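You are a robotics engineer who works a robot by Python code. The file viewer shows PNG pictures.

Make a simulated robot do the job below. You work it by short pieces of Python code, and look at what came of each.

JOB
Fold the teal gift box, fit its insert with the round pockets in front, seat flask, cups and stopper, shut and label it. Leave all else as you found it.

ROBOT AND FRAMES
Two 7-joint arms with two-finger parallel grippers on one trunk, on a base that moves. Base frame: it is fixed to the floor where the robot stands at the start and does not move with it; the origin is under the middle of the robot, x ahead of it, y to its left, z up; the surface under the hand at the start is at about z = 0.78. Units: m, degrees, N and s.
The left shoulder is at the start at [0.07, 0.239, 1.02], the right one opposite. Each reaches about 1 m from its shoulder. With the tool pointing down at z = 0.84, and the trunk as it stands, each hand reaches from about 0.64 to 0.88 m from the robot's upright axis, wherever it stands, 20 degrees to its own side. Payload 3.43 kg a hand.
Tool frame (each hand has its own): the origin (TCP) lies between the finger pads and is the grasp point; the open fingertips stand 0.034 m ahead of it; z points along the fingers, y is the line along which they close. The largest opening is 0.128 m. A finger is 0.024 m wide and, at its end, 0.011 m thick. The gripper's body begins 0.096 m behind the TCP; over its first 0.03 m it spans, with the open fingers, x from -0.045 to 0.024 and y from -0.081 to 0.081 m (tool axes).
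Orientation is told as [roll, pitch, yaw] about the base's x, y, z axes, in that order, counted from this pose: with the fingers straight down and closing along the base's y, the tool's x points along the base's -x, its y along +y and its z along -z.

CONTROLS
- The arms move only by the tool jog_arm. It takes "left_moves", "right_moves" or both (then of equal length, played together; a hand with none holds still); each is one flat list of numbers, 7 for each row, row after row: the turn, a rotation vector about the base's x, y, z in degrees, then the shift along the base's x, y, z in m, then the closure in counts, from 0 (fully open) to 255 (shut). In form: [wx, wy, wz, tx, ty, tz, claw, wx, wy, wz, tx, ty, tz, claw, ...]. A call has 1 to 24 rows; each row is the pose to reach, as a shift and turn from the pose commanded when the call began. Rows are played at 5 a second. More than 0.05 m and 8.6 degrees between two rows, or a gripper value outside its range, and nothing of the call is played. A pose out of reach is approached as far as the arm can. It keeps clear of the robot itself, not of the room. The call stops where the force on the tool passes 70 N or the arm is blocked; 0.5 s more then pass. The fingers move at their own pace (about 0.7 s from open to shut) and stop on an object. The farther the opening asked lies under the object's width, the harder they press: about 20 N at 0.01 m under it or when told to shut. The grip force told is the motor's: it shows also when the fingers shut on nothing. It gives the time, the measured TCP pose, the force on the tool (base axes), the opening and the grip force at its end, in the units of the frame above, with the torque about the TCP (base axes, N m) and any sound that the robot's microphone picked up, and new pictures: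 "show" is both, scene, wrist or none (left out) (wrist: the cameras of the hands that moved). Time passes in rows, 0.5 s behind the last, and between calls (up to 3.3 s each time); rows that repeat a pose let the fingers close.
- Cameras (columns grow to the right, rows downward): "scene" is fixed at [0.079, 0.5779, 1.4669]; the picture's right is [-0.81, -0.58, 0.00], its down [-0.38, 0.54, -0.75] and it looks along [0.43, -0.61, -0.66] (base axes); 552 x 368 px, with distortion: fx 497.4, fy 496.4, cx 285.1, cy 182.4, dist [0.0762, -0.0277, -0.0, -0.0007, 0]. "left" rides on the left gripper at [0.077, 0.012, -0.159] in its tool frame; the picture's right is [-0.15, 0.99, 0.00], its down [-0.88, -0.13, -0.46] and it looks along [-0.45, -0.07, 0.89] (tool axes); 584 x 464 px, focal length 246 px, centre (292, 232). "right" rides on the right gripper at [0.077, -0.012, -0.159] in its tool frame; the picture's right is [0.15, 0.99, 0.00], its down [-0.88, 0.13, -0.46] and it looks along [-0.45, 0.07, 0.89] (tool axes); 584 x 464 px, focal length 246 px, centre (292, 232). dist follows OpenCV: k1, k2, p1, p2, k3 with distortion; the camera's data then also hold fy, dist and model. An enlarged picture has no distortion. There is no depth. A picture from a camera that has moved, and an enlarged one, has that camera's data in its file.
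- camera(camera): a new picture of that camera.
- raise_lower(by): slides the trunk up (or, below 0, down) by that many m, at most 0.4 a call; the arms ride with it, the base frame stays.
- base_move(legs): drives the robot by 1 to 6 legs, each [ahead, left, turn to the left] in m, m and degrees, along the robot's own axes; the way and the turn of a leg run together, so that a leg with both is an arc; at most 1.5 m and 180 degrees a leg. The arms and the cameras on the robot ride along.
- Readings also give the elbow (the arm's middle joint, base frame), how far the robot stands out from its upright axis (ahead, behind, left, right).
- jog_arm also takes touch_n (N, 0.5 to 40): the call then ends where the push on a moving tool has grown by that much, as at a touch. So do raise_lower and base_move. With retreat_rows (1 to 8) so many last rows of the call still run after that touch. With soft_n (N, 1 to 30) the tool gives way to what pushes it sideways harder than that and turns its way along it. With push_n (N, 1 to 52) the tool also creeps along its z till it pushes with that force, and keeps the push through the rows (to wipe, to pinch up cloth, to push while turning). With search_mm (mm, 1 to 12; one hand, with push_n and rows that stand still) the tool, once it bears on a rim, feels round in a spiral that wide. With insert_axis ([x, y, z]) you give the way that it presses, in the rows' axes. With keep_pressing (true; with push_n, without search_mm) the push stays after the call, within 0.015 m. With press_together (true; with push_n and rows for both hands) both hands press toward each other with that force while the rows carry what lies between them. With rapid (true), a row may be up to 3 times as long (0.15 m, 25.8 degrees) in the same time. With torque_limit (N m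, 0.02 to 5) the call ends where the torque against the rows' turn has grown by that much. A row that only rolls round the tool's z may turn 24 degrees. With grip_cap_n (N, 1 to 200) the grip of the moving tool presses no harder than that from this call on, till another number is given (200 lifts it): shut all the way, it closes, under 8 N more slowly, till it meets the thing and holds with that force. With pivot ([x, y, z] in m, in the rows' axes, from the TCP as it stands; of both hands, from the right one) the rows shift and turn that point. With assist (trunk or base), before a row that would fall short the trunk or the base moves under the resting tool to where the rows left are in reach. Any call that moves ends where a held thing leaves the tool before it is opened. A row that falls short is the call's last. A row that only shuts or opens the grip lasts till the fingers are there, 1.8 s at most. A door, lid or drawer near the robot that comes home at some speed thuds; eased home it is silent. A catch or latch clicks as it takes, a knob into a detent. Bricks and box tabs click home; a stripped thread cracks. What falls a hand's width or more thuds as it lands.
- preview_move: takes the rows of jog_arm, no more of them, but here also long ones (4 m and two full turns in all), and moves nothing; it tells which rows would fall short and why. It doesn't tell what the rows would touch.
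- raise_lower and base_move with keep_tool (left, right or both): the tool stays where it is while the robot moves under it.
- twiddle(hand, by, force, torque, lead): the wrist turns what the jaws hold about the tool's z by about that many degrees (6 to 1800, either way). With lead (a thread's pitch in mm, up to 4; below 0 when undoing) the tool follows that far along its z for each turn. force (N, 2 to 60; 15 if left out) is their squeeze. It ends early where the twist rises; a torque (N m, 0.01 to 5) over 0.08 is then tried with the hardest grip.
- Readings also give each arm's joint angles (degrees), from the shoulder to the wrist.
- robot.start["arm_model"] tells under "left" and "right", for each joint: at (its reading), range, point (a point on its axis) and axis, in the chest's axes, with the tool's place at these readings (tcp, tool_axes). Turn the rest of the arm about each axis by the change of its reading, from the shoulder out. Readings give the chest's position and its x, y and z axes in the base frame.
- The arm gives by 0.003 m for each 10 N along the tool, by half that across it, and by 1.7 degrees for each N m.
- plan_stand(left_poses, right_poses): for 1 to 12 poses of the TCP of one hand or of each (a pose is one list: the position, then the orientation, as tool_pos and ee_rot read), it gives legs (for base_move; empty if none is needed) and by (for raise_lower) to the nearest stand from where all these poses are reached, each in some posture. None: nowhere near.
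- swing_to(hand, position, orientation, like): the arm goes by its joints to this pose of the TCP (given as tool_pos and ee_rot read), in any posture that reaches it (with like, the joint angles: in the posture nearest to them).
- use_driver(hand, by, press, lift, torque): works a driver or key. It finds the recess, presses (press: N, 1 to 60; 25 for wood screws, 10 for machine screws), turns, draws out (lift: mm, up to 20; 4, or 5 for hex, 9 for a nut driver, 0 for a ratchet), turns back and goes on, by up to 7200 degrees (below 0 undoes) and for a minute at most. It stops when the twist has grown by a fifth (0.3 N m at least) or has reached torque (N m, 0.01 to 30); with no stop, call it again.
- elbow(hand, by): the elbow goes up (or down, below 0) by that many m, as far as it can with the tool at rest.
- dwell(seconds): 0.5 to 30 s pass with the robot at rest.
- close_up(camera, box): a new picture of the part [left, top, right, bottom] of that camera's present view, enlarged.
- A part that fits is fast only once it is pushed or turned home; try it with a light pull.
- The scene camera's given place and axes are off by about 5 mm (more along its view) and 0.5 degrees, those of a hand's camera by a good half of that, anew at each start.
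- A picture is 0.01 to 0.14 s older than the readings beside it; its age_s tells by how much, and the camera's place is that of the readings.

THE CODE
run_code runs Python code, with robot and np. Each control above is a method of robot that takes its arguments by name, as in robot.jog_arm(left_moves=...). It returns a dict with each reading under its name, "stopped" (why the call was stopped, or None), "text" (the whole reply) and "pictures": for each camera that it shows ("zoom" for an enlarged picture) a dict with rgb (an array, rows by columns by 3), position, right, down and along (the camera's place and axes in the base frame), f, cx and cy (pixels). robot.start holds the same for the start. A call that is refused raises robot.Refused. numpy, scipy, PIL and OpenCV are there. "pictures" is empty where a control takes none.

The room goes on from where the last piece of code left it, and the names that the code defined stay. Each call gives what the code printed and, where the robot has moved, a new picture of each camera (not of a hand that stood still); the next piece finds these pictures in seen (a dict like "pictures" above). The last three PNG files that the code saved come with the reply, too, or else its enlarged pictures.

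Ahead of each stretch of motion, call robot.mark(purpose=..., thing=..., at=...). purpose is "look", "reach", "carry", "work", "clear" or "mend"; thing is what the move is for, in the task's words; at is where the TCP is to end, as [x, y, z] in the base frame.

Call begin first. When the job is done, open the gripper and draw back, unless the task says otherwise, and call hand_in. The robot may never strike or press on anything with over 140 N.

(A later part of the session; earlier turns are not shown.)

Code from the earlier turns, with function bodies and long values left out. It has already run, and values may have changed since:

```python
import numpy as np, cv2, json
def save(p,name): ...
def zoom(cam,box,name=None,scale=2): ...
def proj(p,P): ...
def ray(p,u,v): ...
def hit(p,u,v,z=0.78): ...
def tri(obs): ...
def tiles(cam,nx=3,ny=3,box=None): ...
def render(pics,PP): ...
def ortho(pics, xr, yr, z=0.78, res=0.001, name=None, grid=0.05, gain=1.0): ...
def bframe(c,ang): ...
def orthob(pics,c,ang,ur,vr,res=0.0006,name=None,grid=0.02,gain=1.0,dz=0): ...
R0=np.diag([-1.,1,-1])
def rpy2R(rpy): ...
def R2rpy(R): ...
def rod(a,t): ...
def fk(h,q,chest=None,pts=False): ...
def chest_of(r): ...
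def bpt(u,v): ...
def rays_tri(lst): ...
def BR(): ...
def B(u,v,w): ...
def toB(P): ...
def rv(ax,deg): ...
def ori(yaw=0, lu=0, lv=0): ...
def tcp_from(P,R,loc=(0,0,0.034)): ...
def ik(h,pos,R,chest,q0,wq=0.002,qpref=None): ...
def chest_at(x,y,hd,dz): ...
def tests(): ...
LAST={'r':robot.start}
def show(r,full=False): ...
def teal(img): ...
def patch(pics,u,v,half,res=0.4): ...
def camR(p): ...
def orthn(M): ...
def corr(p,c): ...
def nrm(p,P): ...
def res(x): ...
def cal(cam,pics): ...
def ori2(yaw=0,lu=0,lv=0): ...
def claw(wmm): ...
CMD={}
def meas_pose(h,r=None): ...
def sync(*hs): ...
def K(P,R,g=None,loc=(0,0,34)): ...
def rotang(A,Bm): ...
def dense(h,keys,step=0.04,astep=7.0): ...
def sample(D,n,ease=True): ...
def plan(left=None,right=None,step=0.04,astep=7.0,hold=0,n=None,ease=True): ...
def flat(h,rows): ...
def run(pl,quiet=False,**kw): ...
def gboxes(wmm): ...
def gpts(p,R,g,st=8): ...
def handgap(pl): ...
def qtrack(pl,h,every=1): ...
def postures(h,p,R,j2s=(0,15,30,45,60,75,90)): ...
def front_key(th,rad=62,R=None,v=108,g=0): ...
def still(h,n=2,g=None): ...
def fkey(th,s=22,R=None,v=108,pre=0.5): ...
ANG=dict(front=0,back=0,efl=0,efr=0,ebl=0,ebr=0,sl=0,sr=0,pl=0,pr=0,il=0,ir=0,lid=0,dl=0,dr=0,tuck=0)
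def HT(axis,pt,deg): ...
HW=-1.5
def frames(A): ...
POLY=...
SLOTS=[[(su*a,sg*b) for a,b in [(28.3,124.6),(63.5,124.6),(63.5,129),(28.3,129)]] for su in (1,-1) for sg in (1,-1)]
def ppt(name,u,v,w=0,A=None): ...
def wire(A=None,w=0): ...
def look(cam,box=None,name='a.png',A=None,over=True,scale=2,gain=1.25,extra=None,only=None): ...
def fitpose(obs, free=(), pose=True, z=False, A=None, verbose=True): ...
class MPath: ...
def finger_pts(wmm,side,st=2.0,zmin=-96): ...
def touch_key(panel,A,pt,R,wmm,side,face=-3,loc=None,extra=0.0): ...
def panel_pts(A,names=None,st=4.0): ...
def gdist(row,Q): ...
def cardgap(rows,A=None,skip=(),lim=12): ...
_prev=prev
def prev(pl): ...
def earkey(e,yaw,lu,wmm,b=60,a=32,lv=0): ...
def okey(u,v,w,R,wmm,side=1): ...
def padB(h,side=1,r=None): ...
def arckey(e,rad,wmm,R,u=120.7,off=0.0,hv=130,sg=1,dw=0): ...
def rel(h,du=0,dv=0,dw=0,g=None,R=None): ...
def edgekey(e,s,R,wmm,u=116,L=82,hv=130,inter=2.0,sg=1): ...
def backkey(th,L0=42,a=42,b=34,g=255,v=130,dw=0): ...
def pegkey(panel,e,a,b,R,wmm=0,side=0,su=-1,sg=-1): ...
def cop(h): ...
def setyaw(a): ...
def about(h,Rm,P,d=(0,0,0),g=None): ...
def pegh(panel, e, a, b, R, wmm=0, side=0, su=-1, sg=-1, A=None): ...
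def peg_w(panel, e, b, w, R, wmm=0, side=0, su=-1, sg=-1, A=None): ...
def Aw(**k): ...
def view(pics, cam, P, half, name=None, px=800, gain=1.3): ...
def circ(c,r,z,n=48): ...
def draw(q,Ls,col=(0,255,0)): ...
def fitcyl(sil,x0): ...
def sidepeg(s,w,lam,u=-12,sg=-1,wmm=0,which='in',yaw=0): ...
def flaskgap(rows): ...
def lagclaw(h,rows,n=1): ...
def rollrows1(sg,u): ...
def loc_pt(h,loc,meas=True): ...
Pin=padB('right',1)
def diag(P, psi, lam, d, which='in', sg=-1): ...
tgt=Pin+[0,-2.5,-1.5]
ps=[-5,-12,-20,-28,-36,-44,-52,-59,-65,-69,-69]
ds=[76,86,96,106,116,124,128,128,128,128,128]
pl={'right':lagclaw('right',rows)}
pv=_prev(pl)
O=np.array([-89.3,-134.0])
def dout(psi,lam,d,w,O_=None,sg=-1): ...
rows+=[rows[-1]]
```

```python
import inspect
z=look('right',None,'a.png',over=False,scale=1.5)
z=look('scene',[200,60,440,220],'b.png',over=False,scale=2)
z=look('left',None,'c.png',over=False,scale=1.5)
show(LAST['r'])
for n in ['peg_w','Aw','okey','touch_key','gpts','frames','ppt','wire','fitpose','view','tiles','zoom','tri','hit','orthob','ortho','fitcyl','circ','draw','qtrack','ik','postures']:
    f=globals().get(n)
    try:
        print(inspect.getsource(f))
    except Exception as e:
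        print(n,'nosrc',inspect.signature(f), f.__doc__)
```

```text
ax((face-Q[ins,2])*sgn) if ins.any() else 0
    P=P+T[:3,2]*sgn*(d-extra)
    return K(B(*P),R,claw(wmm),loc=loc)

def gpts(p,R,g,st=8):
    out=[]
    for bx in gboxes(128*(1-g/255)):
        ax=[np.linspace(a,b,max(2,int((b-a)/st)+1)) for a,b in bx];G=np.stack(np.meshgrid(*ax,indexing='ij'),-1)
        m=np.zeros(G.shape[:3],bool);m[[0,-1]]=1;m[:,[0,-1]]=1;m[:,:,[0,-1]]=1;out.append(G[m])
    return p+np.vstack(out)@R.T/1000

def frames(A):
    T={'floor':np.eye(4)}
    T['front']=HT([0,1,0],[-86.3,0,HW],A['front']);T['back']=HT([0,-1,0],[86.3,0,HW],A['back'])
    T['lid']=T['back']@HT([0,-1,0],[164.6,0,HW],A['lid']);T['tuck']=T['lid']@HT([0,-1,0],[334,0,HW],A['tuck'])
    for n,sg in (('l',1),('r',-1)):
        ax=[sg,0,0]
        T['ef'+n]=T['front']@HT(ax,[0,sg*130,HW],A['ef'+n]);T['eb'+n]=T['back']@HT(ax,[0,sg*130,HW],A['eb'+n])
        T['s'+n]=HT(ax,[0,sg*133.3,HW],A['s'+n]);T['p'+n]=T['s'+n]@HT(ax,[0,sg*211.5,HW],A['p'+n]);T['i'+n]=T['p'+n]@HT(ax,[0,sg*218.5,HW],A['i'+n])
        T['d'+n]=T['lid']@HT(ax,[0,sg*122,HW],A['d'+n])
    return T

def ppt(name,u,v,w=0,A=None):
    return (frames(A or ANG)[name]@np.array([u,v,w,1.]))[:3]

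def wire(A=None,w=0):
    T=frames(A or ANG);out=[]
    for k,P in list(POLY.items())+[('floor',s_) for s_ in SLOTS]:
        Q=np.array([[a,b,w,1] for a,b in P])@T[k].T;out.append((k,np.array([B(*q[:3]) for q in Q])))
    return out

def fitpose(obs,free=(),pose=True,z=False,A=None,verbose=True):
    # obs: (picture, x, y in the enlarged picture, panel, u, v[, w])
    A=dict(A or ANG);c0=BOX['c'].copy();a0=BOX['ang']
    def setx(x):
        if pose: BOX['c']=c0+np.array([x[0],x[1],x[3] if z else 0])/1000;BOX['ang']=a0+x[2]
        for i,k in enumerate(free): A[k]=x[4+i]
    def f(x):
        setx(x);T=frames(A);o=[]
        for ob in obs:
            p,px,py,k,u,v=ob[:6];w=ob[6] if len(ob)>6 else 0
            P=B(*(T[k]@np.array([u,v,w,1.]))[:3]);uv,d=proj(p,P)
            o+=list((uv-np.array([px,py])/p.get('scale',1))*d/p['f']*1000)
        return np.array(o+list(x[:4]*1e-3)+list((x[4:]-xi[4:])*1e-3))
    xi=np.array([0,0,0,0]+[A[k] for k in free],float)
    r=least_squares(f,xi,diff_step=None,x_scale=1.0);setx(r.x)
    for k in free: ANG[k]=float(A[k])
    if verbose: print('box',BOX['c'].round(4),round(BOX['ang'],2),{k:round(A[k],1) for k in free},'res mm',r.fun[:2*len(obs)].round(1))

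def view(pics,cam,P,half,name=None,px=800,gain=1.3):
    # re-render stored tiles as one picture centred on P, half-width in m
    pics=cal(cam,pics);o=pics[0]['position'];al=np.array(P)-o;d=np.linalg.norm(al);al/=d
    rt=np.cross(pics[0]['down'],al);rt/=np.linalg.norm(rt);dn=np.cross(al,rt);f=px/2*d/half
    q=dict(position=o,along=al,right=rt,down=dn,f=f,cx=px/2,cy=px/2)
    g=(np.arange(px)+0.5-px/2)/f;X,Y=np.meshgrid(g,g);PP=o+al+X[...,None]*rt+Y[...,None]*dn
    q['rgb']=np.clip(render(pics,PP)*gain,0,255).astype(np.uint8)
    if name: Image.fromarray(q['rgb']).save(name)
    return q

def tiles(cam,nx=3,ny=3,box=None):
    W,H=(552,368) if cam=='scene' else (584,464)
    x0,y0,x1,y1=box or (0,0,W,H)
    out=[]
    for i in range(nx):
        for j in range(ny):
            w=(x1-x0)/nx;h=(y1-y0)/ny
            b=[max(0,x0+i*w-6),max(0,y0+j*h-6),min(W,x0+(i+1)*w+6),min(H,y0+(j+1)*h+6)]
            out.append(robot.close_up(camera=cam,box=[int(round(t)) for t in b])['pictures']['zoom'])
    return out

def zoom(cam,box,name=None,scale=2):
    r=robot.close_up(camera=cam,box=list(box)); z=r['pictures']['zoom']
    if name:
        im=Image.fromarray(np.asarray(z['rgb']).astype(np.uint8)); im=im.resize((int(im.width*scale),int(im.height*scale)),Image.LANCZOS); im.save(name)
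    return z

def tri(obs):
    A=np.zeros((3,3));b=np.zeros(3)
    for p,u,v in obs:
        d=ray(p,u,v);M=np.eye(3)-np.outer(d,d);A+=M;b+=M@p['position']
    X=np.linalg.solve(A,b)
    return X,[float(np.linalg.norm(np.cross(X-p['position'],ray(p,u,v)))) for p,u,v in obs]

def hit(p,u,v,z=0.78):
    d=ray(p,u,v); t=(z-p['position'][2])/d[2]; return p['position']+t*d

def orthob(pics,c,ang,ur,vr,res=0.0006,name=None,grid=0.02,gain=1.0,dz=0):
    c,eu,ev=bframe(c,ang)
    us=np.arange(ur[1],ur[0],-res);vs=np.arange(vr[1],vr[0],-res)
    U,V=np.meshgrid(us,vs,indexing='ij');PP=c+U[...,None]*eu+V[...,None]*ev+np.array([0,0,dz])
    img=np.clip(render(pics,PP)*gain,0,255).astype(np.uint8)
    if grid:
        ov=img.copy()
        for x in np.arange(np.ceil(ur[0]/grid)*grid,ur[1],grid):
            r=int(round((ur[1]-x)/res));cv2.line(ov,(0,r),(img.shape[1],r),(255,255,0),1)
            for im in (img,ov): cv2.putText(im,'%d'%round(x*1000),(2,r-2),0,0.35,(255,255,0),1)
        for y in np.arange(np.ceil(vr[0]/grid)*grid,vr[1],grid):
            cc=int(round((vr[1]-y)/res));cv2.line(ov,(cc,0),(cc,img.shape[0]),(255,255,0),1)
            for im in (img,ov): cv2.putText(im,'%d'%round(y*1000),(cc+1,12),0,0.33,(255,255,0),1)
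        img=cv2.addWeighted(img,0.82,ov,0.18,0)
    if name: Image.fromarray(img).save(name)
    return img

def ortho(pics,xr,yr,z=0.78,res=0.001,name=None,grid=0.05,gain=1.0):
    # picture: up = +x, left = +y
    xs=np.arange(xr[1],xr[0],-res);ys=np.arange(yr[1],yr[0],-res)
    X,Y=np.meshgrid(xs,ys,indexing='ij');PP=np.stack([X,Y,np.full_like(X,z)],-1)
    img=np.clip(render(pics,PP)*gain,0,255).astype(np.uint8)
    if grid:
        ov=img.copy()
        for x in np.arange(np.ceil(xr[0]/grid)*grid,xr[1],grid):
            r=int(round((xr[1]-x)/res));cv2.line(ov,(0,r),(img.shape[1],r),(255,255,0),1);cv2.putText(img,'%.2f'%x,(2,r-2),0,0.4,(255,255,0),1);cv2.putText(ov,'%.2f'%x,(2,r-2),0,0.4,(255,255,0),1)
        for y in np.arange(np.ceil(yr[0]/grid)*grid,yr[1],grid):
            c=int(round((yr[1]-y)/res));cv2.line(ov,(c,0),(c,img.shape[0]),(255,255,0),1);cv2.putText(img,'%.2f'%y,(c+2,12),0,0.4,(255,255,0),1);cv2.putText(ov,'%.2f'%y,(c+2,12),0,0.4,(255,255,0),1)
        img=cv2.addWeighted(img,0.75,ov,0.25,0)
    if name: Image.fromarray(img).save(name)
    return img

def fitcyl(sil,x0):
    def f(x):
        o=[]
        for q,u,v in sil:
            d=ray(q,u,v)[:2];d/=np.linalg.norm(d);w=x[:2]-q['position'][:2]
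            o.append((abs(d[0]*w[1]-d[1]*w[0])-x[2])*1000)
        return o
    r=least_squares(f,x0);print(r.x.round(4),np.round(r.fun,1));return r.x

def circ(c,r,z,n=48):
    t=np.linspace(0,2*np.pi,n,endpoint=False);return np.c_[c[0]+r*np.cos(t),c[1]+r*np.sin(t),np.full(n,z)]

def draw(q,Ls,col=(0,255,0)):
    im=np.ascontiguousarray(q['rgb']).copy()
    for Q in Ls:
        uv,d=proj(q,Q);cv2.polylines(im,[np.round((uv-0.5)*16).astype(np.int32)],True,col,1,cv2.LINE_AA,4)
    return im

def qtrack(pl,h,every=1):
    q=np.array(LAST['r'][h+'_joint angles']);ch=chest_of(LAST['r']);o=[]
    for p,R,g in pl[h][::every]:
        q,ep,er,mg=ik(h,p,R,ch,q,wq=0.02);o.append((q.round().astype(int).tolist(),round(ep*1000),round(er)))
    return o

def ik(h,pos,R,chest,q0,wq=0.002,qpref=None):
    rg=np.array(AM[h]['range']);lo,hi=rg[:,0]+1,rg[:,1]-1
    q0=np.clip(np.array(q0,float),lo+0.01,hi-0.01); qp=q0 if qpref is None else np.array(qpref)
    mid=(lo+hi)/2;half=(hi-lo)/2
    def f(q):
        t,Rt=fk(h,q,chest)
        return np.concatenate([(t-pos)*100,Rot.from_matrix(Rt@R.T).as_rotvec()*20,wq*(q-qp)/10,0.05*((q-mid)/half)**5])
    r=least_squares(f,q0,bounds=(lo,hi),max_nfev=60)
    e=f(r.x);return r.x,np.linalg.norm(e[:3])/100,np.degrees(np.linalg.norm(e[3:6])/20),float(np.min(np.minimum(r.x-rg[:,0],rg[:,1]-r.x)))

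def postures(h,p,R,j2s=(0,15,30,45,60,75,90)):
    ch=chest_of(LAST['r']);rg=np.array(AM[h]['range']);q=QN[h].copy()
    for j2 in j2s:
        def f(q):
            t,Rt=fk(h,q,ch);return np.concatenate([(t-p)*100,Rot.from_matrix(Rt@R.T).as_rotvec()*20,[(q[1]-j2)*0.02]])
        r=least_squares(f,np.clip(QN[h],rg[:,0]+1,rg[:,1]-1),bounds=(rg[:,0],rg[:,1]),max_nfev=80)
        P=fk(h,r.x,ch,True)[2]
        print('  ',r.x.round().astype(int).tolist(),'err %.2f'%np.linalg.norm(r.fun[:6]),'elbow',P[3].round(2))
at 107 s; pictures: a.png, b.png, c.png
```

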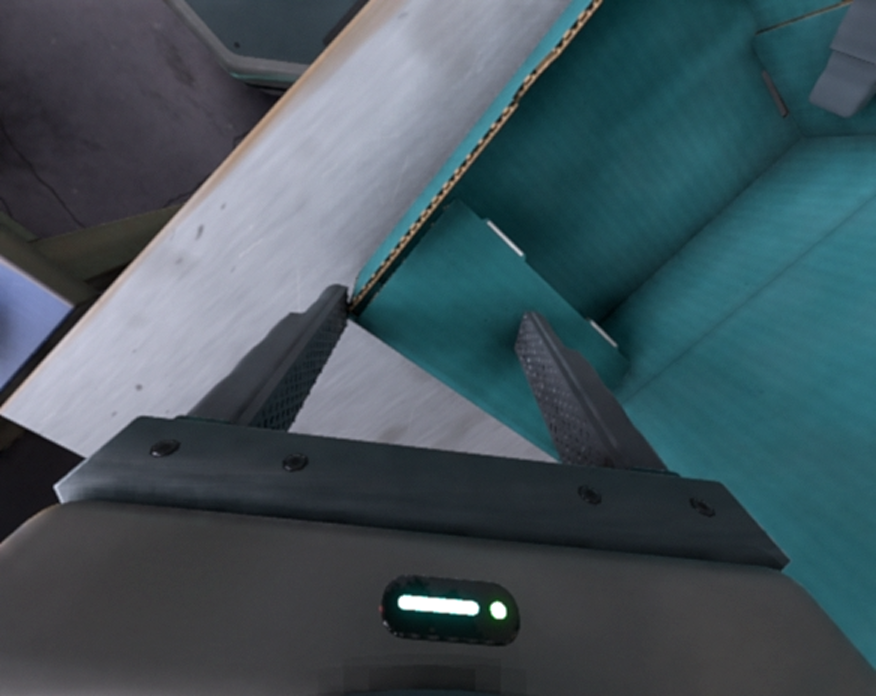

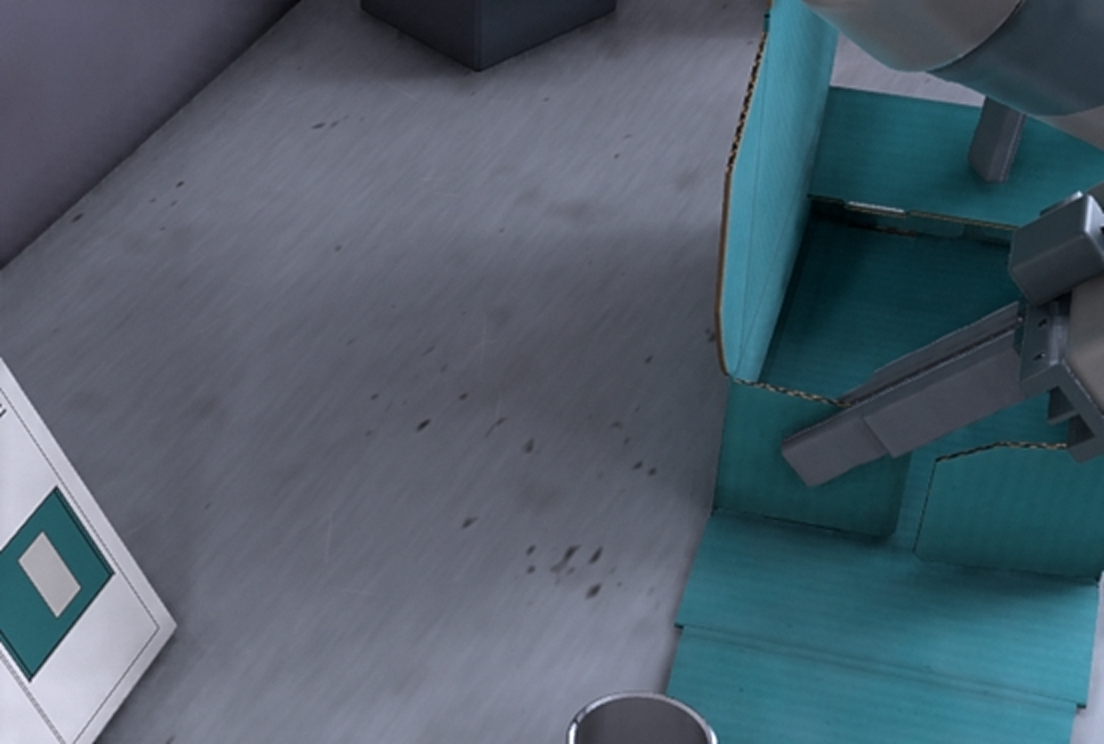

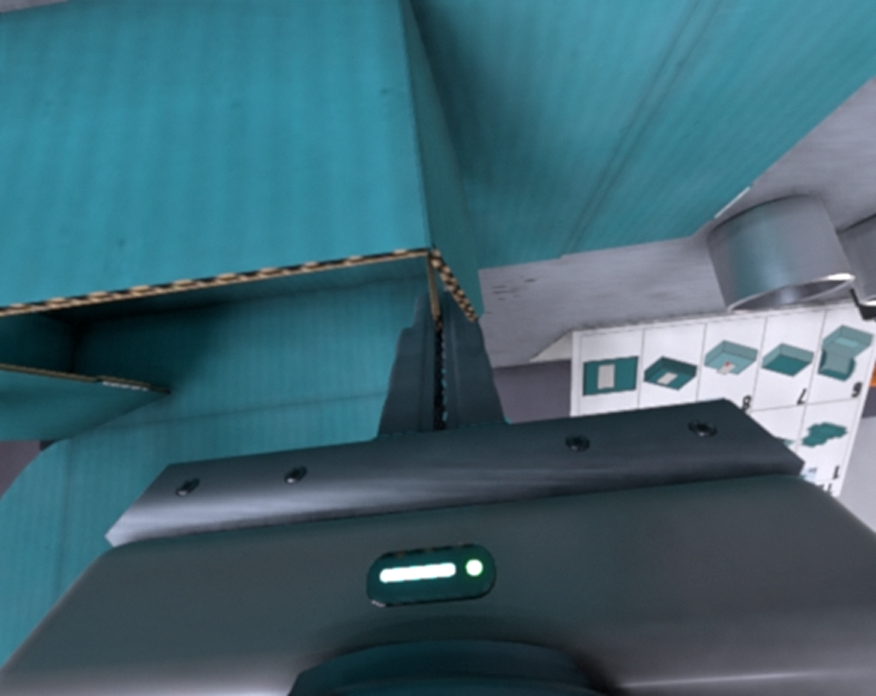

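```python
rows=[dout(-52,2,84,52),dout(-48,0,68,41),dout(-45,0,52,32),dout(-45,0,38,28)]
print([ (toB(r[0]).round(1), round(r[2])) for r in rows], flaskgap(rows))
pl=plan(right=rows,step=0.008,astep=3,ease=False)
pl['right']=lagclaw('right',pl['right'])
print(len(pl['right']),[round(r[2]) for r in pl['right']],handgap(pl))
print(qtrack(pl,'right',2))
```

```text
[(array([ -57.2, -108.9,   87.4]), 88), (array([ -64. , -111.2,   75. ]), 120), (array([ -70.9, -115.6,   66. ]), 151), (array([ -75.9, -120.6,   62. ]), 179)] 233
8 [66, 74, 82, 94, 112, 131, 152, 179] [78, 75, 73, 73, 76, 81, 86, 86]
[([49, 45, -70, 131, -121, 95, -57], 0, 0), ([52, 44, -74, 129, -119, 96, -60], 0, 0), ([52, 45, -77, 128, -119, 95, -64], 0, 0), ([52, 46, -79, 129, -120, 93, -65], 0, 0)]
at 107 s; pictures: none, as the robot has not moved
```

```python
robot.mark(purpose='work',thing='right side wall of the teal gift box',at=[float(x) for x in pl['right'][-1][0]])
r=run(pl,touch_n=20)
z=look('right',None,'a.png',over=False,scale=1.5)
z=look('scene',[340,60,460,160],'b.png',over=False,scale=1.5)
```

```text
t 109.5 stopped: None
  left tcp [0.3665, -0.201, 0.8435] rot [0.2, -49.1, 18.9] tipB [ 51.8 125.2  39. ] F_B [ 2.7  2.9 14.7] w 0.0022 g 20.1 q [82, 1, -138, 126, -152, 103, -26]
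  right tcp [0.3463, -0.4669, 0.8461] rot [-0.3, 0.0, -26.4] tipB [ -77.  -121.2   29.9] F_B [-3.1 -3.1  2.6] w 0.0397 g 3.3 q [48, 45, -73, 130, -121, 97, -67]
  > right joints allow a turn about the tool's z of: [250.0, -110.0]
at 110 s; pictures: scene, right, a.png, b.png
```

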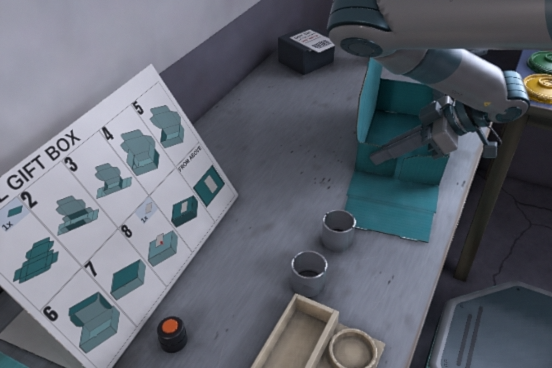

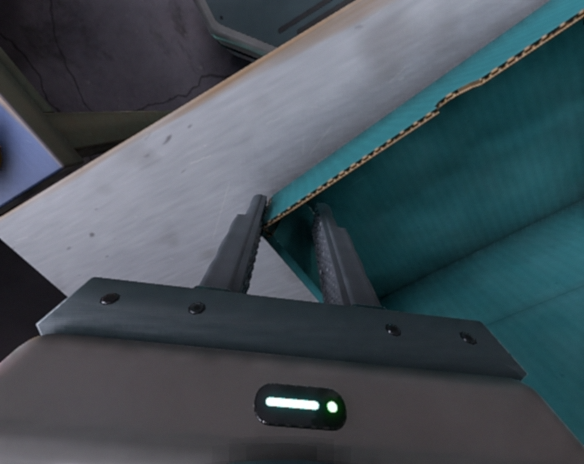

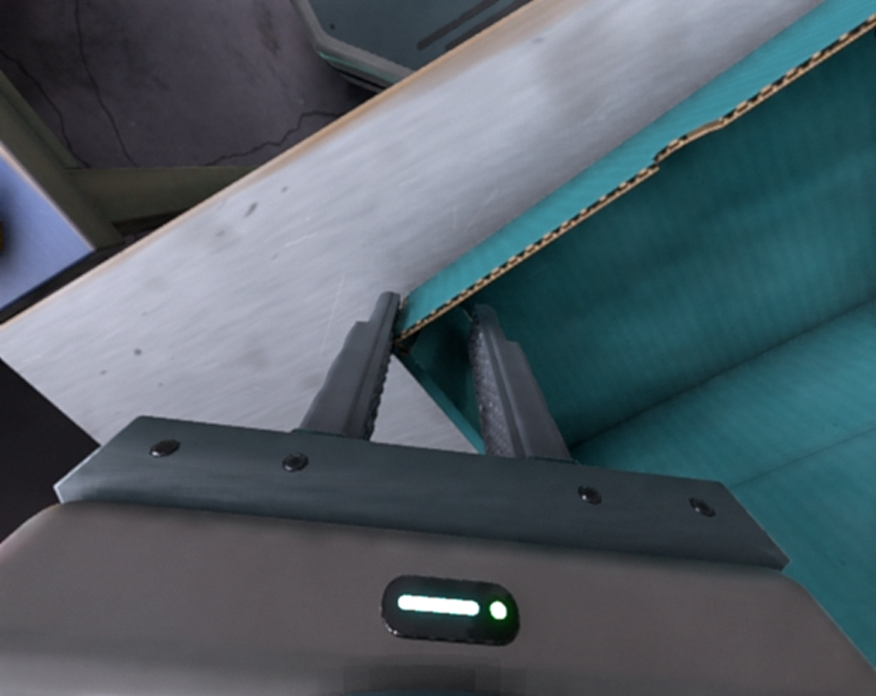

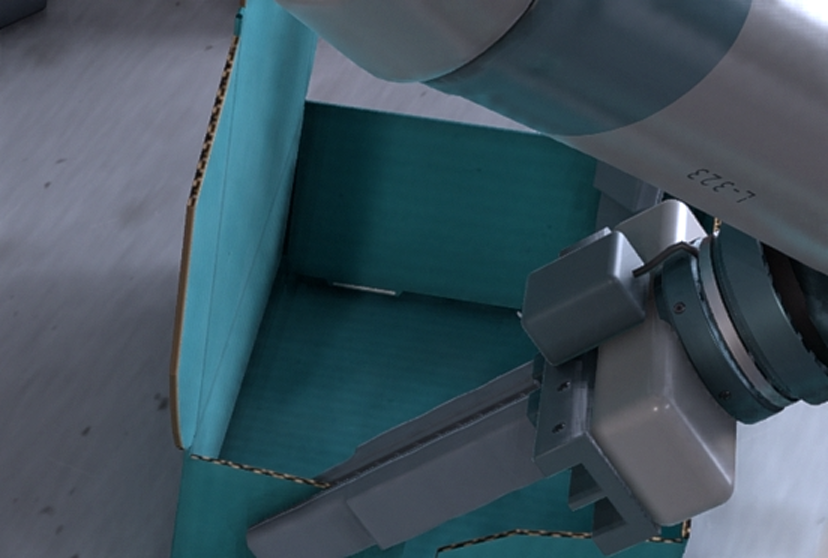

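```python
rows=[dout(-45,0,33,27),dout(-45,0,28,26),dout(-45,0,24,26)]
rows=lagclaw('right',rows)
rows[0]=(rows[0][0],rows[0][1],claw(35))
rows[1]=(rows[1][0],rows[1][1],claw(31))
rows[2]=(rows[2][0],rows[2][1],claw(27))
rows[3]=(rows[3][0],rows[3][1],claw(22))
rows.append(rows[3])
r=run({'right':rows})
z=look('right',[180,130,400,330],'a.png',over=False,scale=1.5,gain=1.6)
z=look('scene',[370,90,440,140],'b.png',over=False,scale=1.5,gain=1.8)
```

```text
t 110.6 stopped: None
  left tcp [0.3664, -0.2007, 0.8435] rot [0.2, -49.2, 18.9] tipB [ 51.8 125.5  39.1] F_B [ 2.7  3.9 13.9] w 0.0022 g 20.2 q [83, 1, -138, 126, -152, 103, -26]
  right tcp [0.3429, -0.4735, 0.8438] rot [-0.3, 0.2, -26.1] tipB [ -82.4 -126.3   27.6] F_B [-3.3 -2.4  4.1] w 0.0242 g 4.5 q [48, 46, -73, 130, -121, 96, -68]
  > right joints allow a turn about the tool's z of: [250.0, -110.0]
at 111 s; pictures: scene, right, a.png, b.png
```

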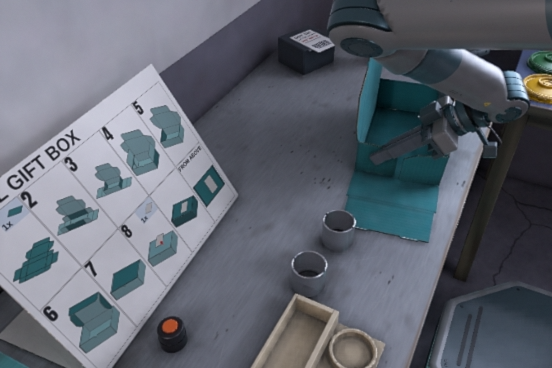

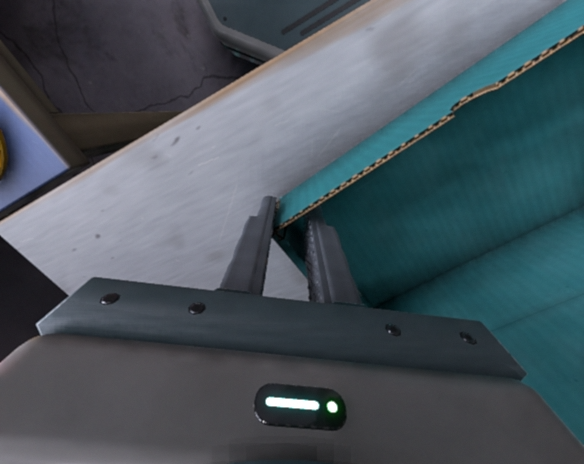

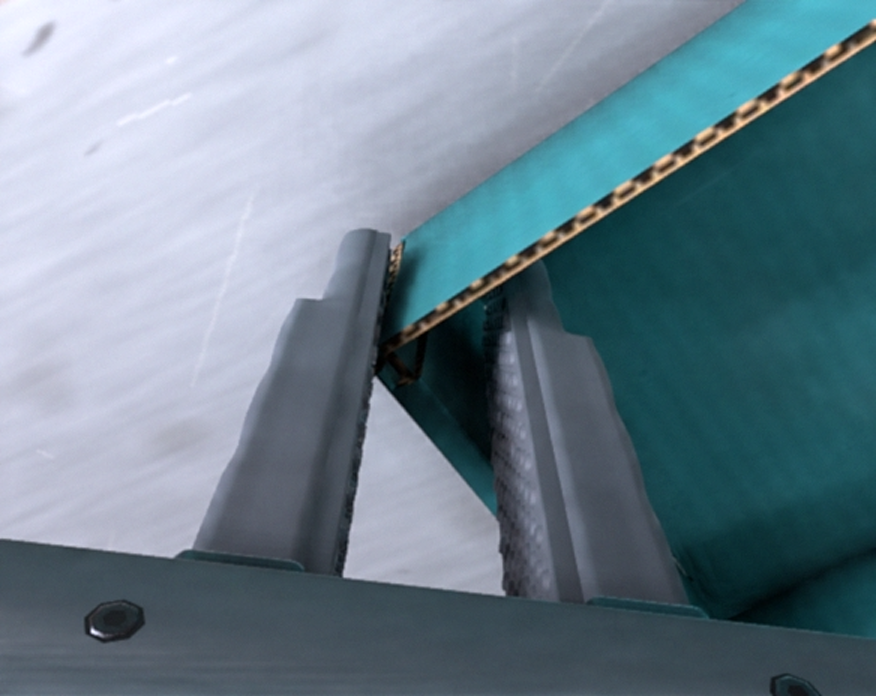

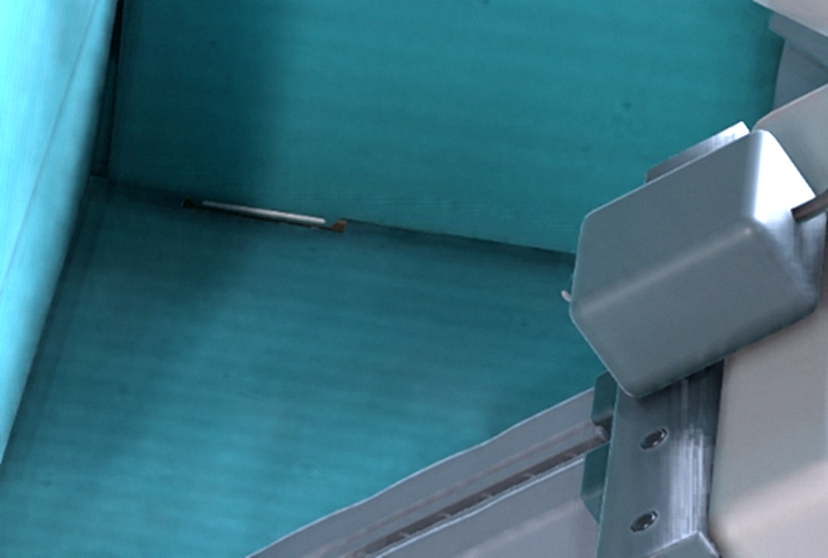

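```python
def dg(psi,lam,d,w,g): 
    k=dout(psi,lam,d,w);return (k[0],k[1],claw(g))
rows=[dg(-45,0,23,26,17),dg(-45,0,22,26,12),dg(-45,0,22,24,12),dg(-45,0,22,22,12),dg(-45,0,22,20,12),dg(-45,0,22,20,12)]
r=run({'right':rows})
z=look('right',[180,130,400,330],'a.png',over=False,scale=1.5,gain=1.6)
z=look('scene',[370,90,440,140],'b.png',over=False,scale=1.5,gain=1.8)
```

```text
t 112.2 stopped: None
  left tcp [0.3664, -0.2006, 0.8435] rot [0.1, -49.2, 18.9] tipB [ 51.9 125.6  39.1] F_B [ 4.7  4.7 13.8] w 0.0022 g 20.1 q [83, 1, -138, 126, -152, 103, -26]
  right tcp [0.3424, -0.4738, 0.8433] rot [0.0, -0.2, -25.7] tipB [ -82.7 -126.5   27.1] F_B [-5.   0.2 17.2] w 0.0224 g 17.8 q [47, 47, -73, 130, -122, 96, -68]
  > right joints allow a turn about the tool's z of: [250.0, -110.0]
at 112 s; pictures: scene, a.png, b.png
```

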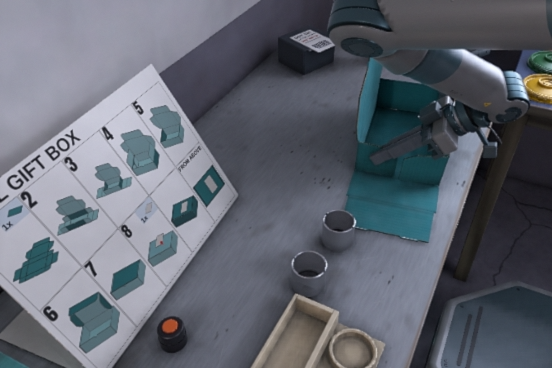

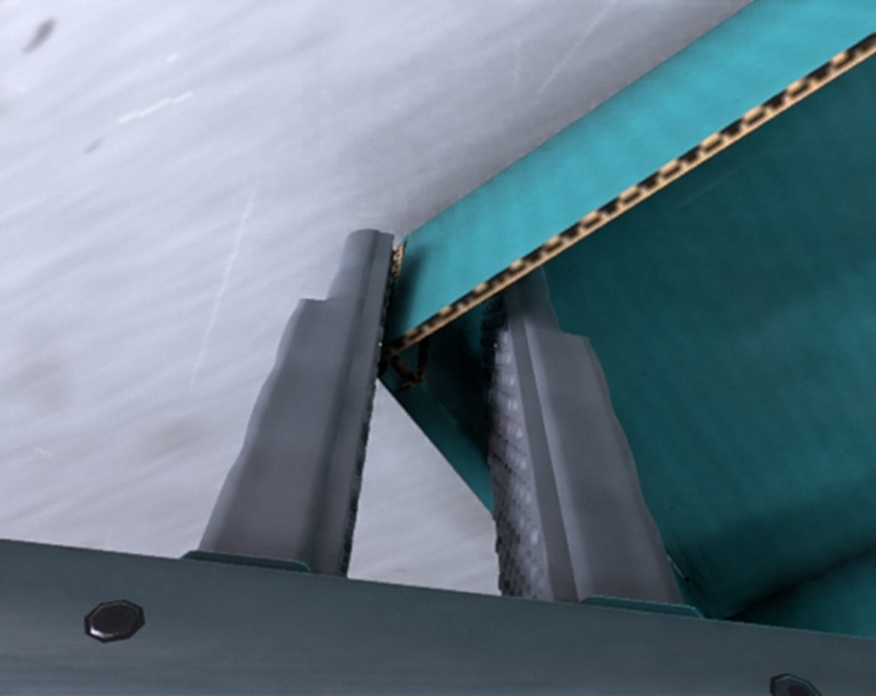

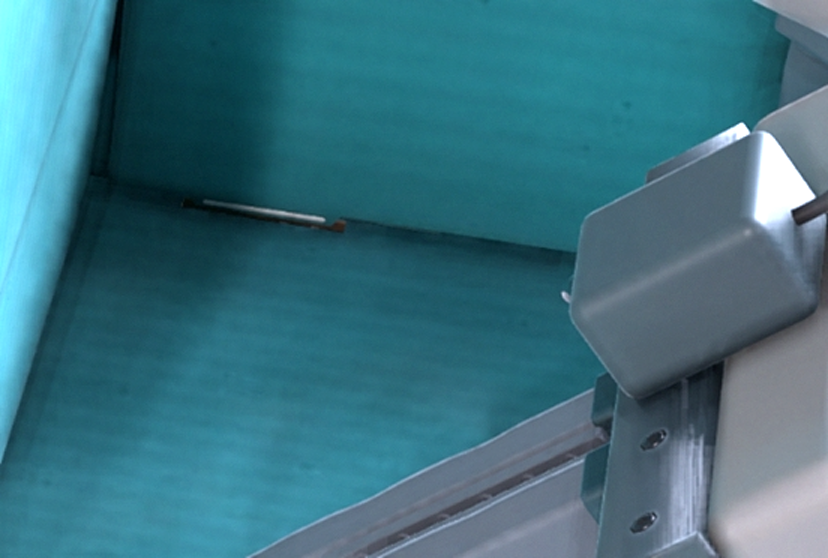

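```python
z1=look('right',[250,195,330,260],'a.png',over=False,scale=1.5,gain=2.2)
z2=look('scene',[372,72,412,118],'b.png',over=False,scale=2,gain=2.0)
z3=look('left',[0,150,200,310],'c.png',over=False,scale=1.5,gain=2.0)
print(LAST['r']['text'])
```

```text
time_s: 112.2
left_tool_pos: [0.3664, -0.2006, 0.8435]
left_ee_rot: [0.1, -49.2, 18.9]
left_wrist_force: [3.0, 6.0, 13.8]
left_wrist_torque: [0.03, 0.15, 0.2]
left_gripper_width: 0.0022
left_grasp_force: 20.1
left_joint angles: [82.6, 1.2, -137.9, 125.9, -152.0, 102.7, -26.1]
left_elbow: [0.3573, -0.0325, 1.1911]
right_tool_pos: [0.3424, -0.4738, 0.8433]
right_ee_rot: [0.0, -0.2, -25.7]
right_wrist_force: [-4.8, -1.4, 17.2]
right_wrist_torque: [-0.1, -0.03, 0.31]
right_gripper_width: 0.0224
right_grasp_force: 17.8
right_joint angles: [47.3, 46.7, -73.2, 130.4, -121.9, 96.1, -68.1]
right_elbow: [0.2902, -0.8072, 1.0616]
right joints allow a turn about the tool's z of: [250.0, -110.0]
trunk travel left (down, up): [-0.75, 0.19]
robot x, y, heading: [-0.0994, -0.3326, 8.2]
stands out: [0.572, 0.299, 0.313, 0.608]
chest position: [-0.0919, -0.3303, 1.2708]
chest axes: [[0.9888, 0.149, -0.0014], [-0.149, 0.9888, 0.0005], [0.0014, -0.0003, 1.0]]
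at 112 s; pictures: a.png, b.png, c.png
```

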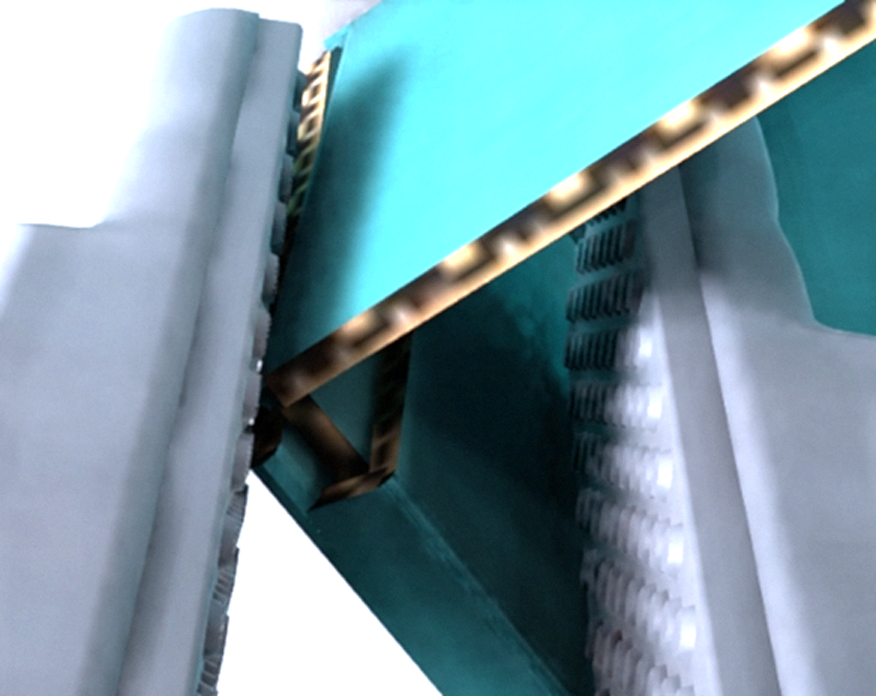

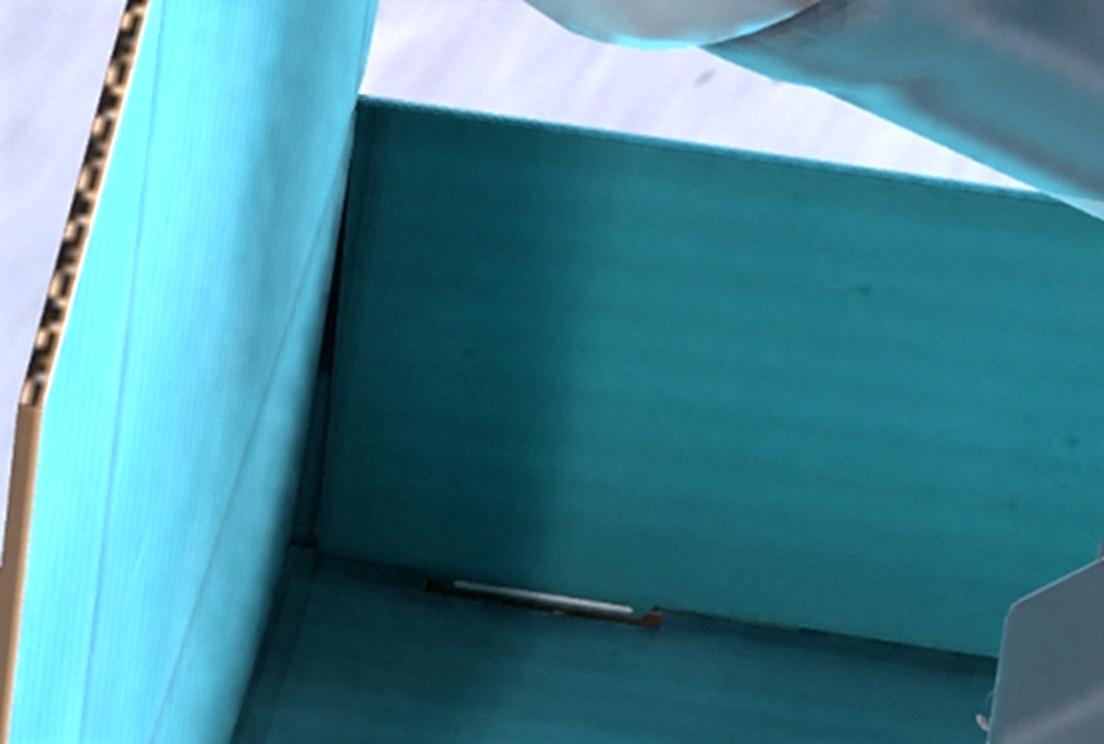

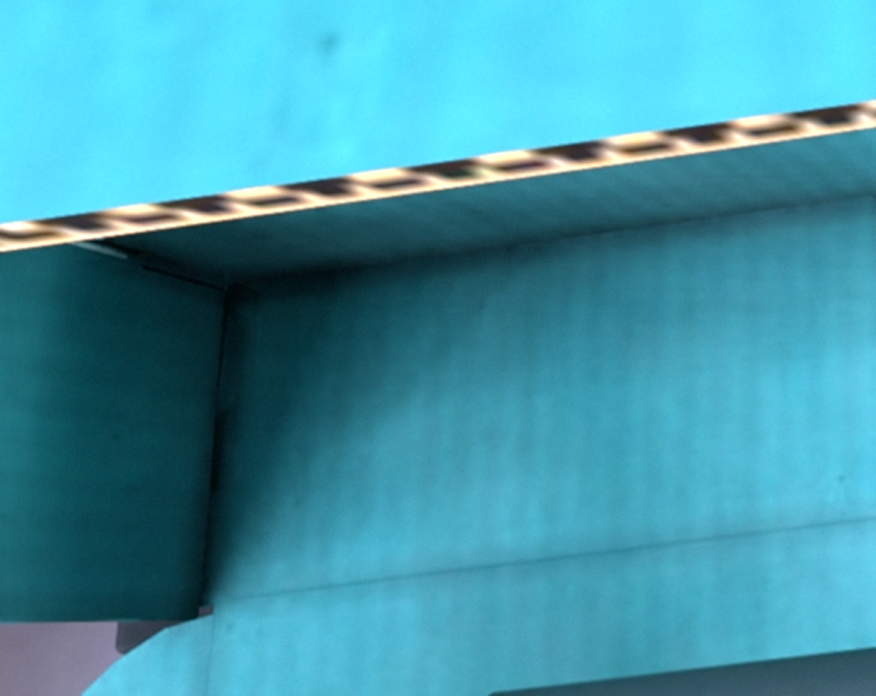

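```python
rows=[dg(-45,0,22,18,12),dg(-45,0,22,16,12),dg(-45,0,22,14,12),dg(-45,0,22,12,12),dg(-45,0,22,12,12)]
r=run({'right':rows})
z1=look('right',[250,195,330,260],'a.png',over=False,scale=1.5,gain=2.2)
z2=look('scene',[372,72,412,118],'b.png',over=False,scale=2,gain=2.0)
```

```text
t 113.7 stopped: None
  left tcp [0.3663, -0.2005, 0.8435] rot [0.1, -49.2, 18.9] tipB [ 51.8 125.7  39.1] F_B [ 4.3  4.7 13.2] w 0.002 g 19.6 q [83, 1, -138, 126, -152, 103, -26]
  right tcp [0.3412, -0.4742, 0.835] rot [-0.1, -0.2, -25.8] tipB [ -84.  -126.6   18.8] F_B [-9.7  1.5 17.1] w 0.0206 g 18.0 q [47, 47, -74, 130, -123, 95, -68]
  > right joints allow a turn about the tool's z of: [250.0, -110.0]
at 114 s; pictures: scene, right, a.png, b.png
```

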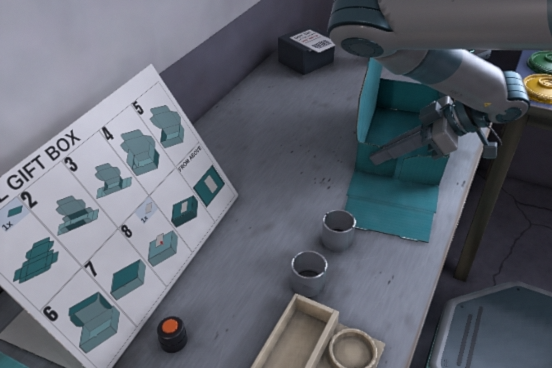

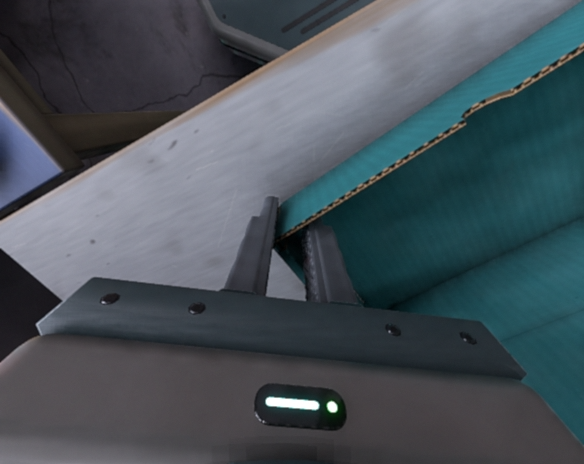

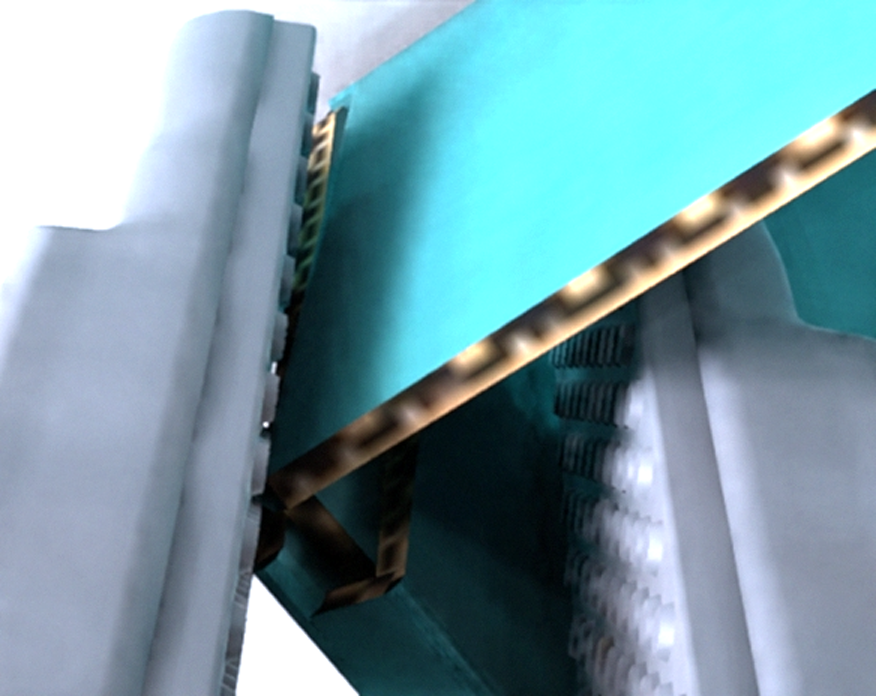

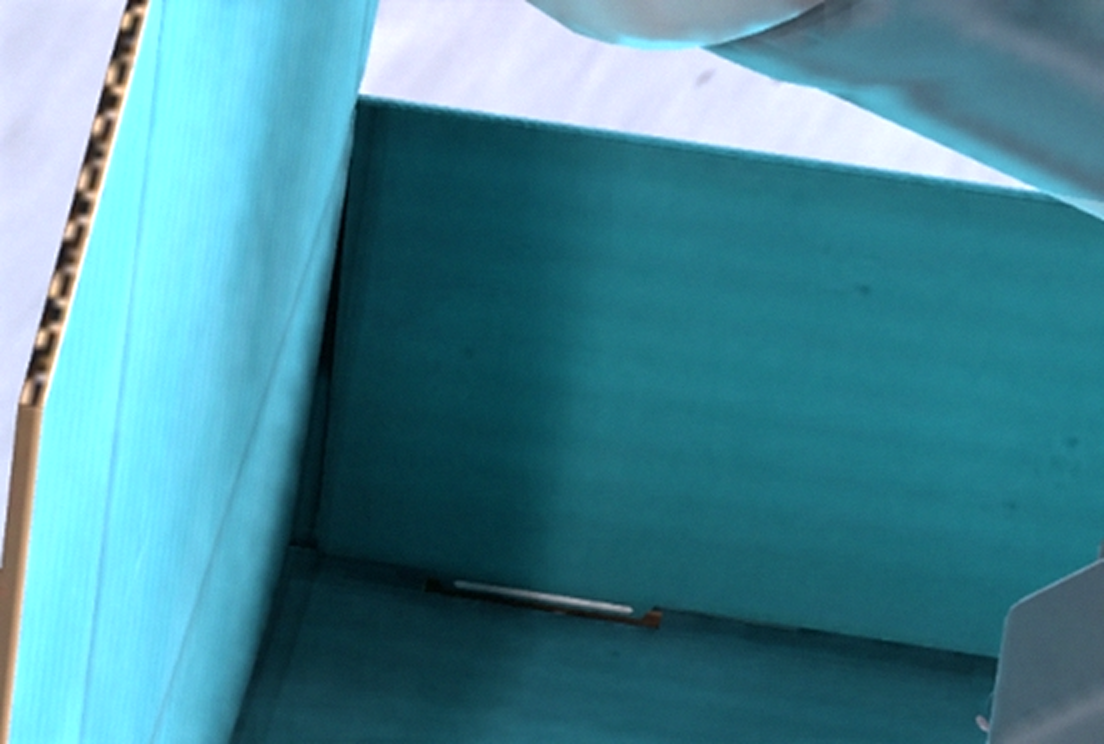

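```python
print(HW,{k:POLY[k] for k in ('front','efr','ebr','sr','pr','ir','lid','dr','tuck','back')},SLOTS)
ANG.update(front=88,back=91,efr=90,ebr=90,sr=90,pr=80,ir=100)
z1=look('right',[250,195,330,260],'a.png',over=True,scale=1.5,gain=2.2,only=['front','efr','sr','pr','ir'])
z2=look('scene',[372,72,412,118],'b.png',over=True,scale=2,gain=2.0,only=['floor','ir','pr','back'])
```

```text
-1.5 {'front': [(-86.3, -130), (-164.6, -130), (-164.6, 130), (-86.3, 130)], 'efr': [(-89.5, -130), (-162.5, -130), (-159, -187), (-147, -212), (-93, -212), (-89.5, -209)], 'ebr': [(89.5, -130), (162.5, -130), (159, -187), (147, -212), (93, -212), (89.5, -209)], 'sr': [(-88, -133.3), (88, -133.3), (88, -211.5), (-88, -211.5)], 'pr': [(-84, -211.5), (84, -211.5), (84, -218.5), (-84, -218.5)], 'ir': [(-84, -218.5), (84, -218.5), (81, -294), (62, -294), (60, -297), (31, -297), (29, -294), (-29, -294), (-31, -297), (-60, -297), (-62, -294), (-81, -294)], 'lid': [(164.6, -122), (334, -122), (334, 122), (164.6, 122)], 'dr': [(167, -122), (170, -134), (182, -153), (205, -172), (238, -190.5), (303, -190.5), (327, -122)], 'tuck': [(334, -118), (388, -118), (401, -112), (406, -98), (406, 98), (401, 112), (388, 118), (334, 118)], 'back': [(86.3, -130), (164.6, -130), (164.6, 130), (86.3, 130)]} [[(28.3, 124.6), (63.5, 124.6), (63.5, 129), (28.3, 129)], [(28.3, -124.6), (63.5, -124.6), (63.5, -129), (28.3, -129)], [(-28.3, 124.6), (-63.5, 124.6), (-63.5, 129), (-28.3, 129)], [(-28.3, -124.6), (-63.5, -124.6), (-63.5, -129), (-28.3, -129)]]
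at 114 s; pictures: a.png, b.png
```

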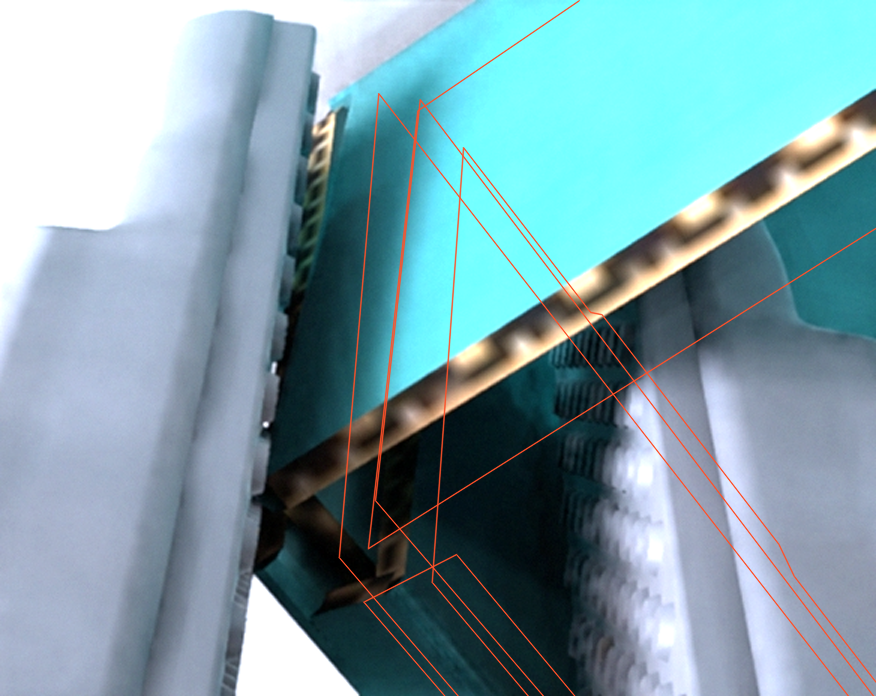

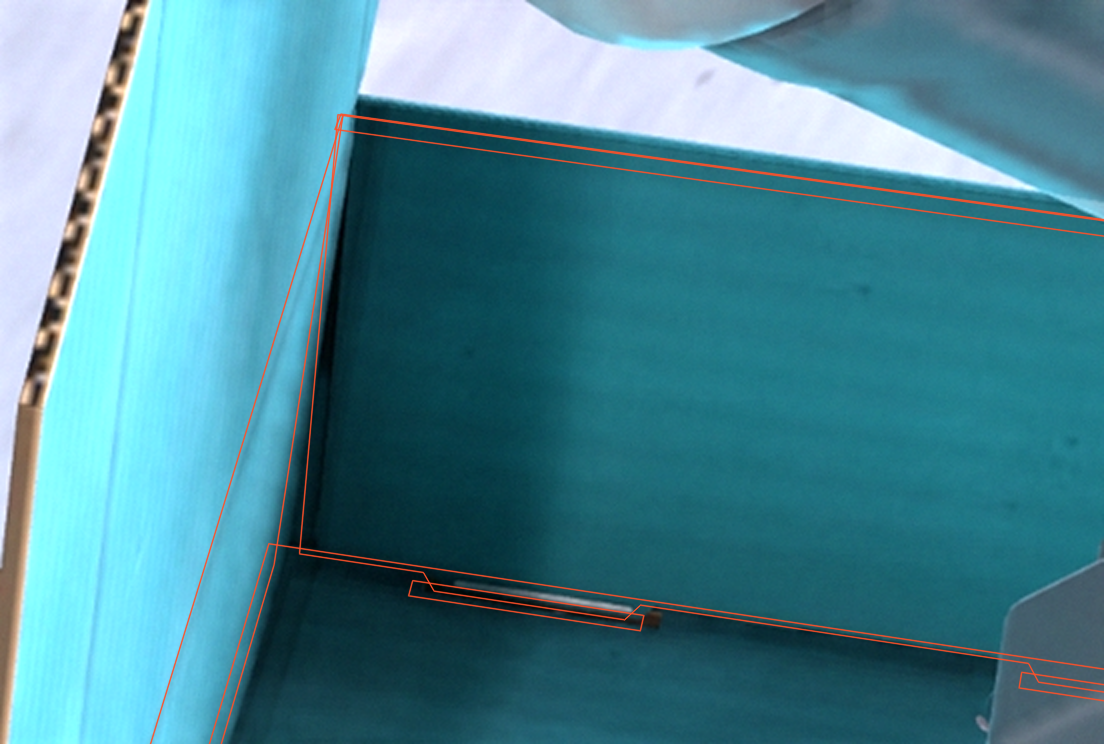

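```python
O1=np.array([-91.5,-134.5])
def dt(lam,d,w,g,psi=-45):
    off=(78-w)*np.tan(np.radians(-lam))*np.array([np.sin(np.radians(psi)),-np.cos(np.radians(psi))])
    k=dout(psi,lam,d,w,O_=O1+off);return (k[0],k[1],claw(g))
rows=[dt(-1,22,18,22),dt(-3,24,23,25),dt(-5,26,25,25),dt(-6,27,24,18),dt(-6,27,20,15),dt(-6,27,16,15),dt(-6,27,12,15),dt(-6,27,8,15),dt(-6,27,8,15)]
print([toB(r[0]+r[1][:,2]*0.034).round(1) for r in rows],handgap({'right':rows}))
r=run({'right':rows})
z1=look('right',[250,195,330,260],'a.png',over=False,scale=1.5,gain=2.2)
z2=look('scene',[372,72,412,118],'b.png',over=False,scale=2,gain=2.0)
```

```text
[array([ -84.5, -127.5,   17.8]), array([ -85.1, -128.1,   22.4]), array([ -85.6, -128.6,   23.9]), array([ -86. , -129. ,   22.6]), array([ -86.3, -129.3,   18.6]), array([ -86.6, -129.6,   14.6]), array([ -86.9, -129.9,   10.6]), array([ -87.2, -130.2,    6.6]), array([ -87.2, -130.2,    6.6])] [89, 85, 81, 78, 77, 77, 76, 75, 75]
t 115.6 stopped: None
  left tcp [0.3671, -0.2008, 0.8434] rot [-0.1, -49.2, 18.7] tipB [ 52.5 125.   39. ] F_B [ 4.6  1.3 11.9] w 0.002 g 19.7 q [83, 1, -138, 126, -152, 102, -26]
  right tcp [0.3398, -0.4762, 0.8306] rot [-3.8, 0.3, -26.1] tipB [ -87.7 -129.4   14.5] F_B [-7.   0.8 18.1] w 0.0231 g 17.8 q [48, 45, -75, 128, -121, 99, -68]
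  > right joints allow a turn about the tool's z of: [250.0, -110.0]
at 116 s; pictures: scene, right, a.png, b.png
```

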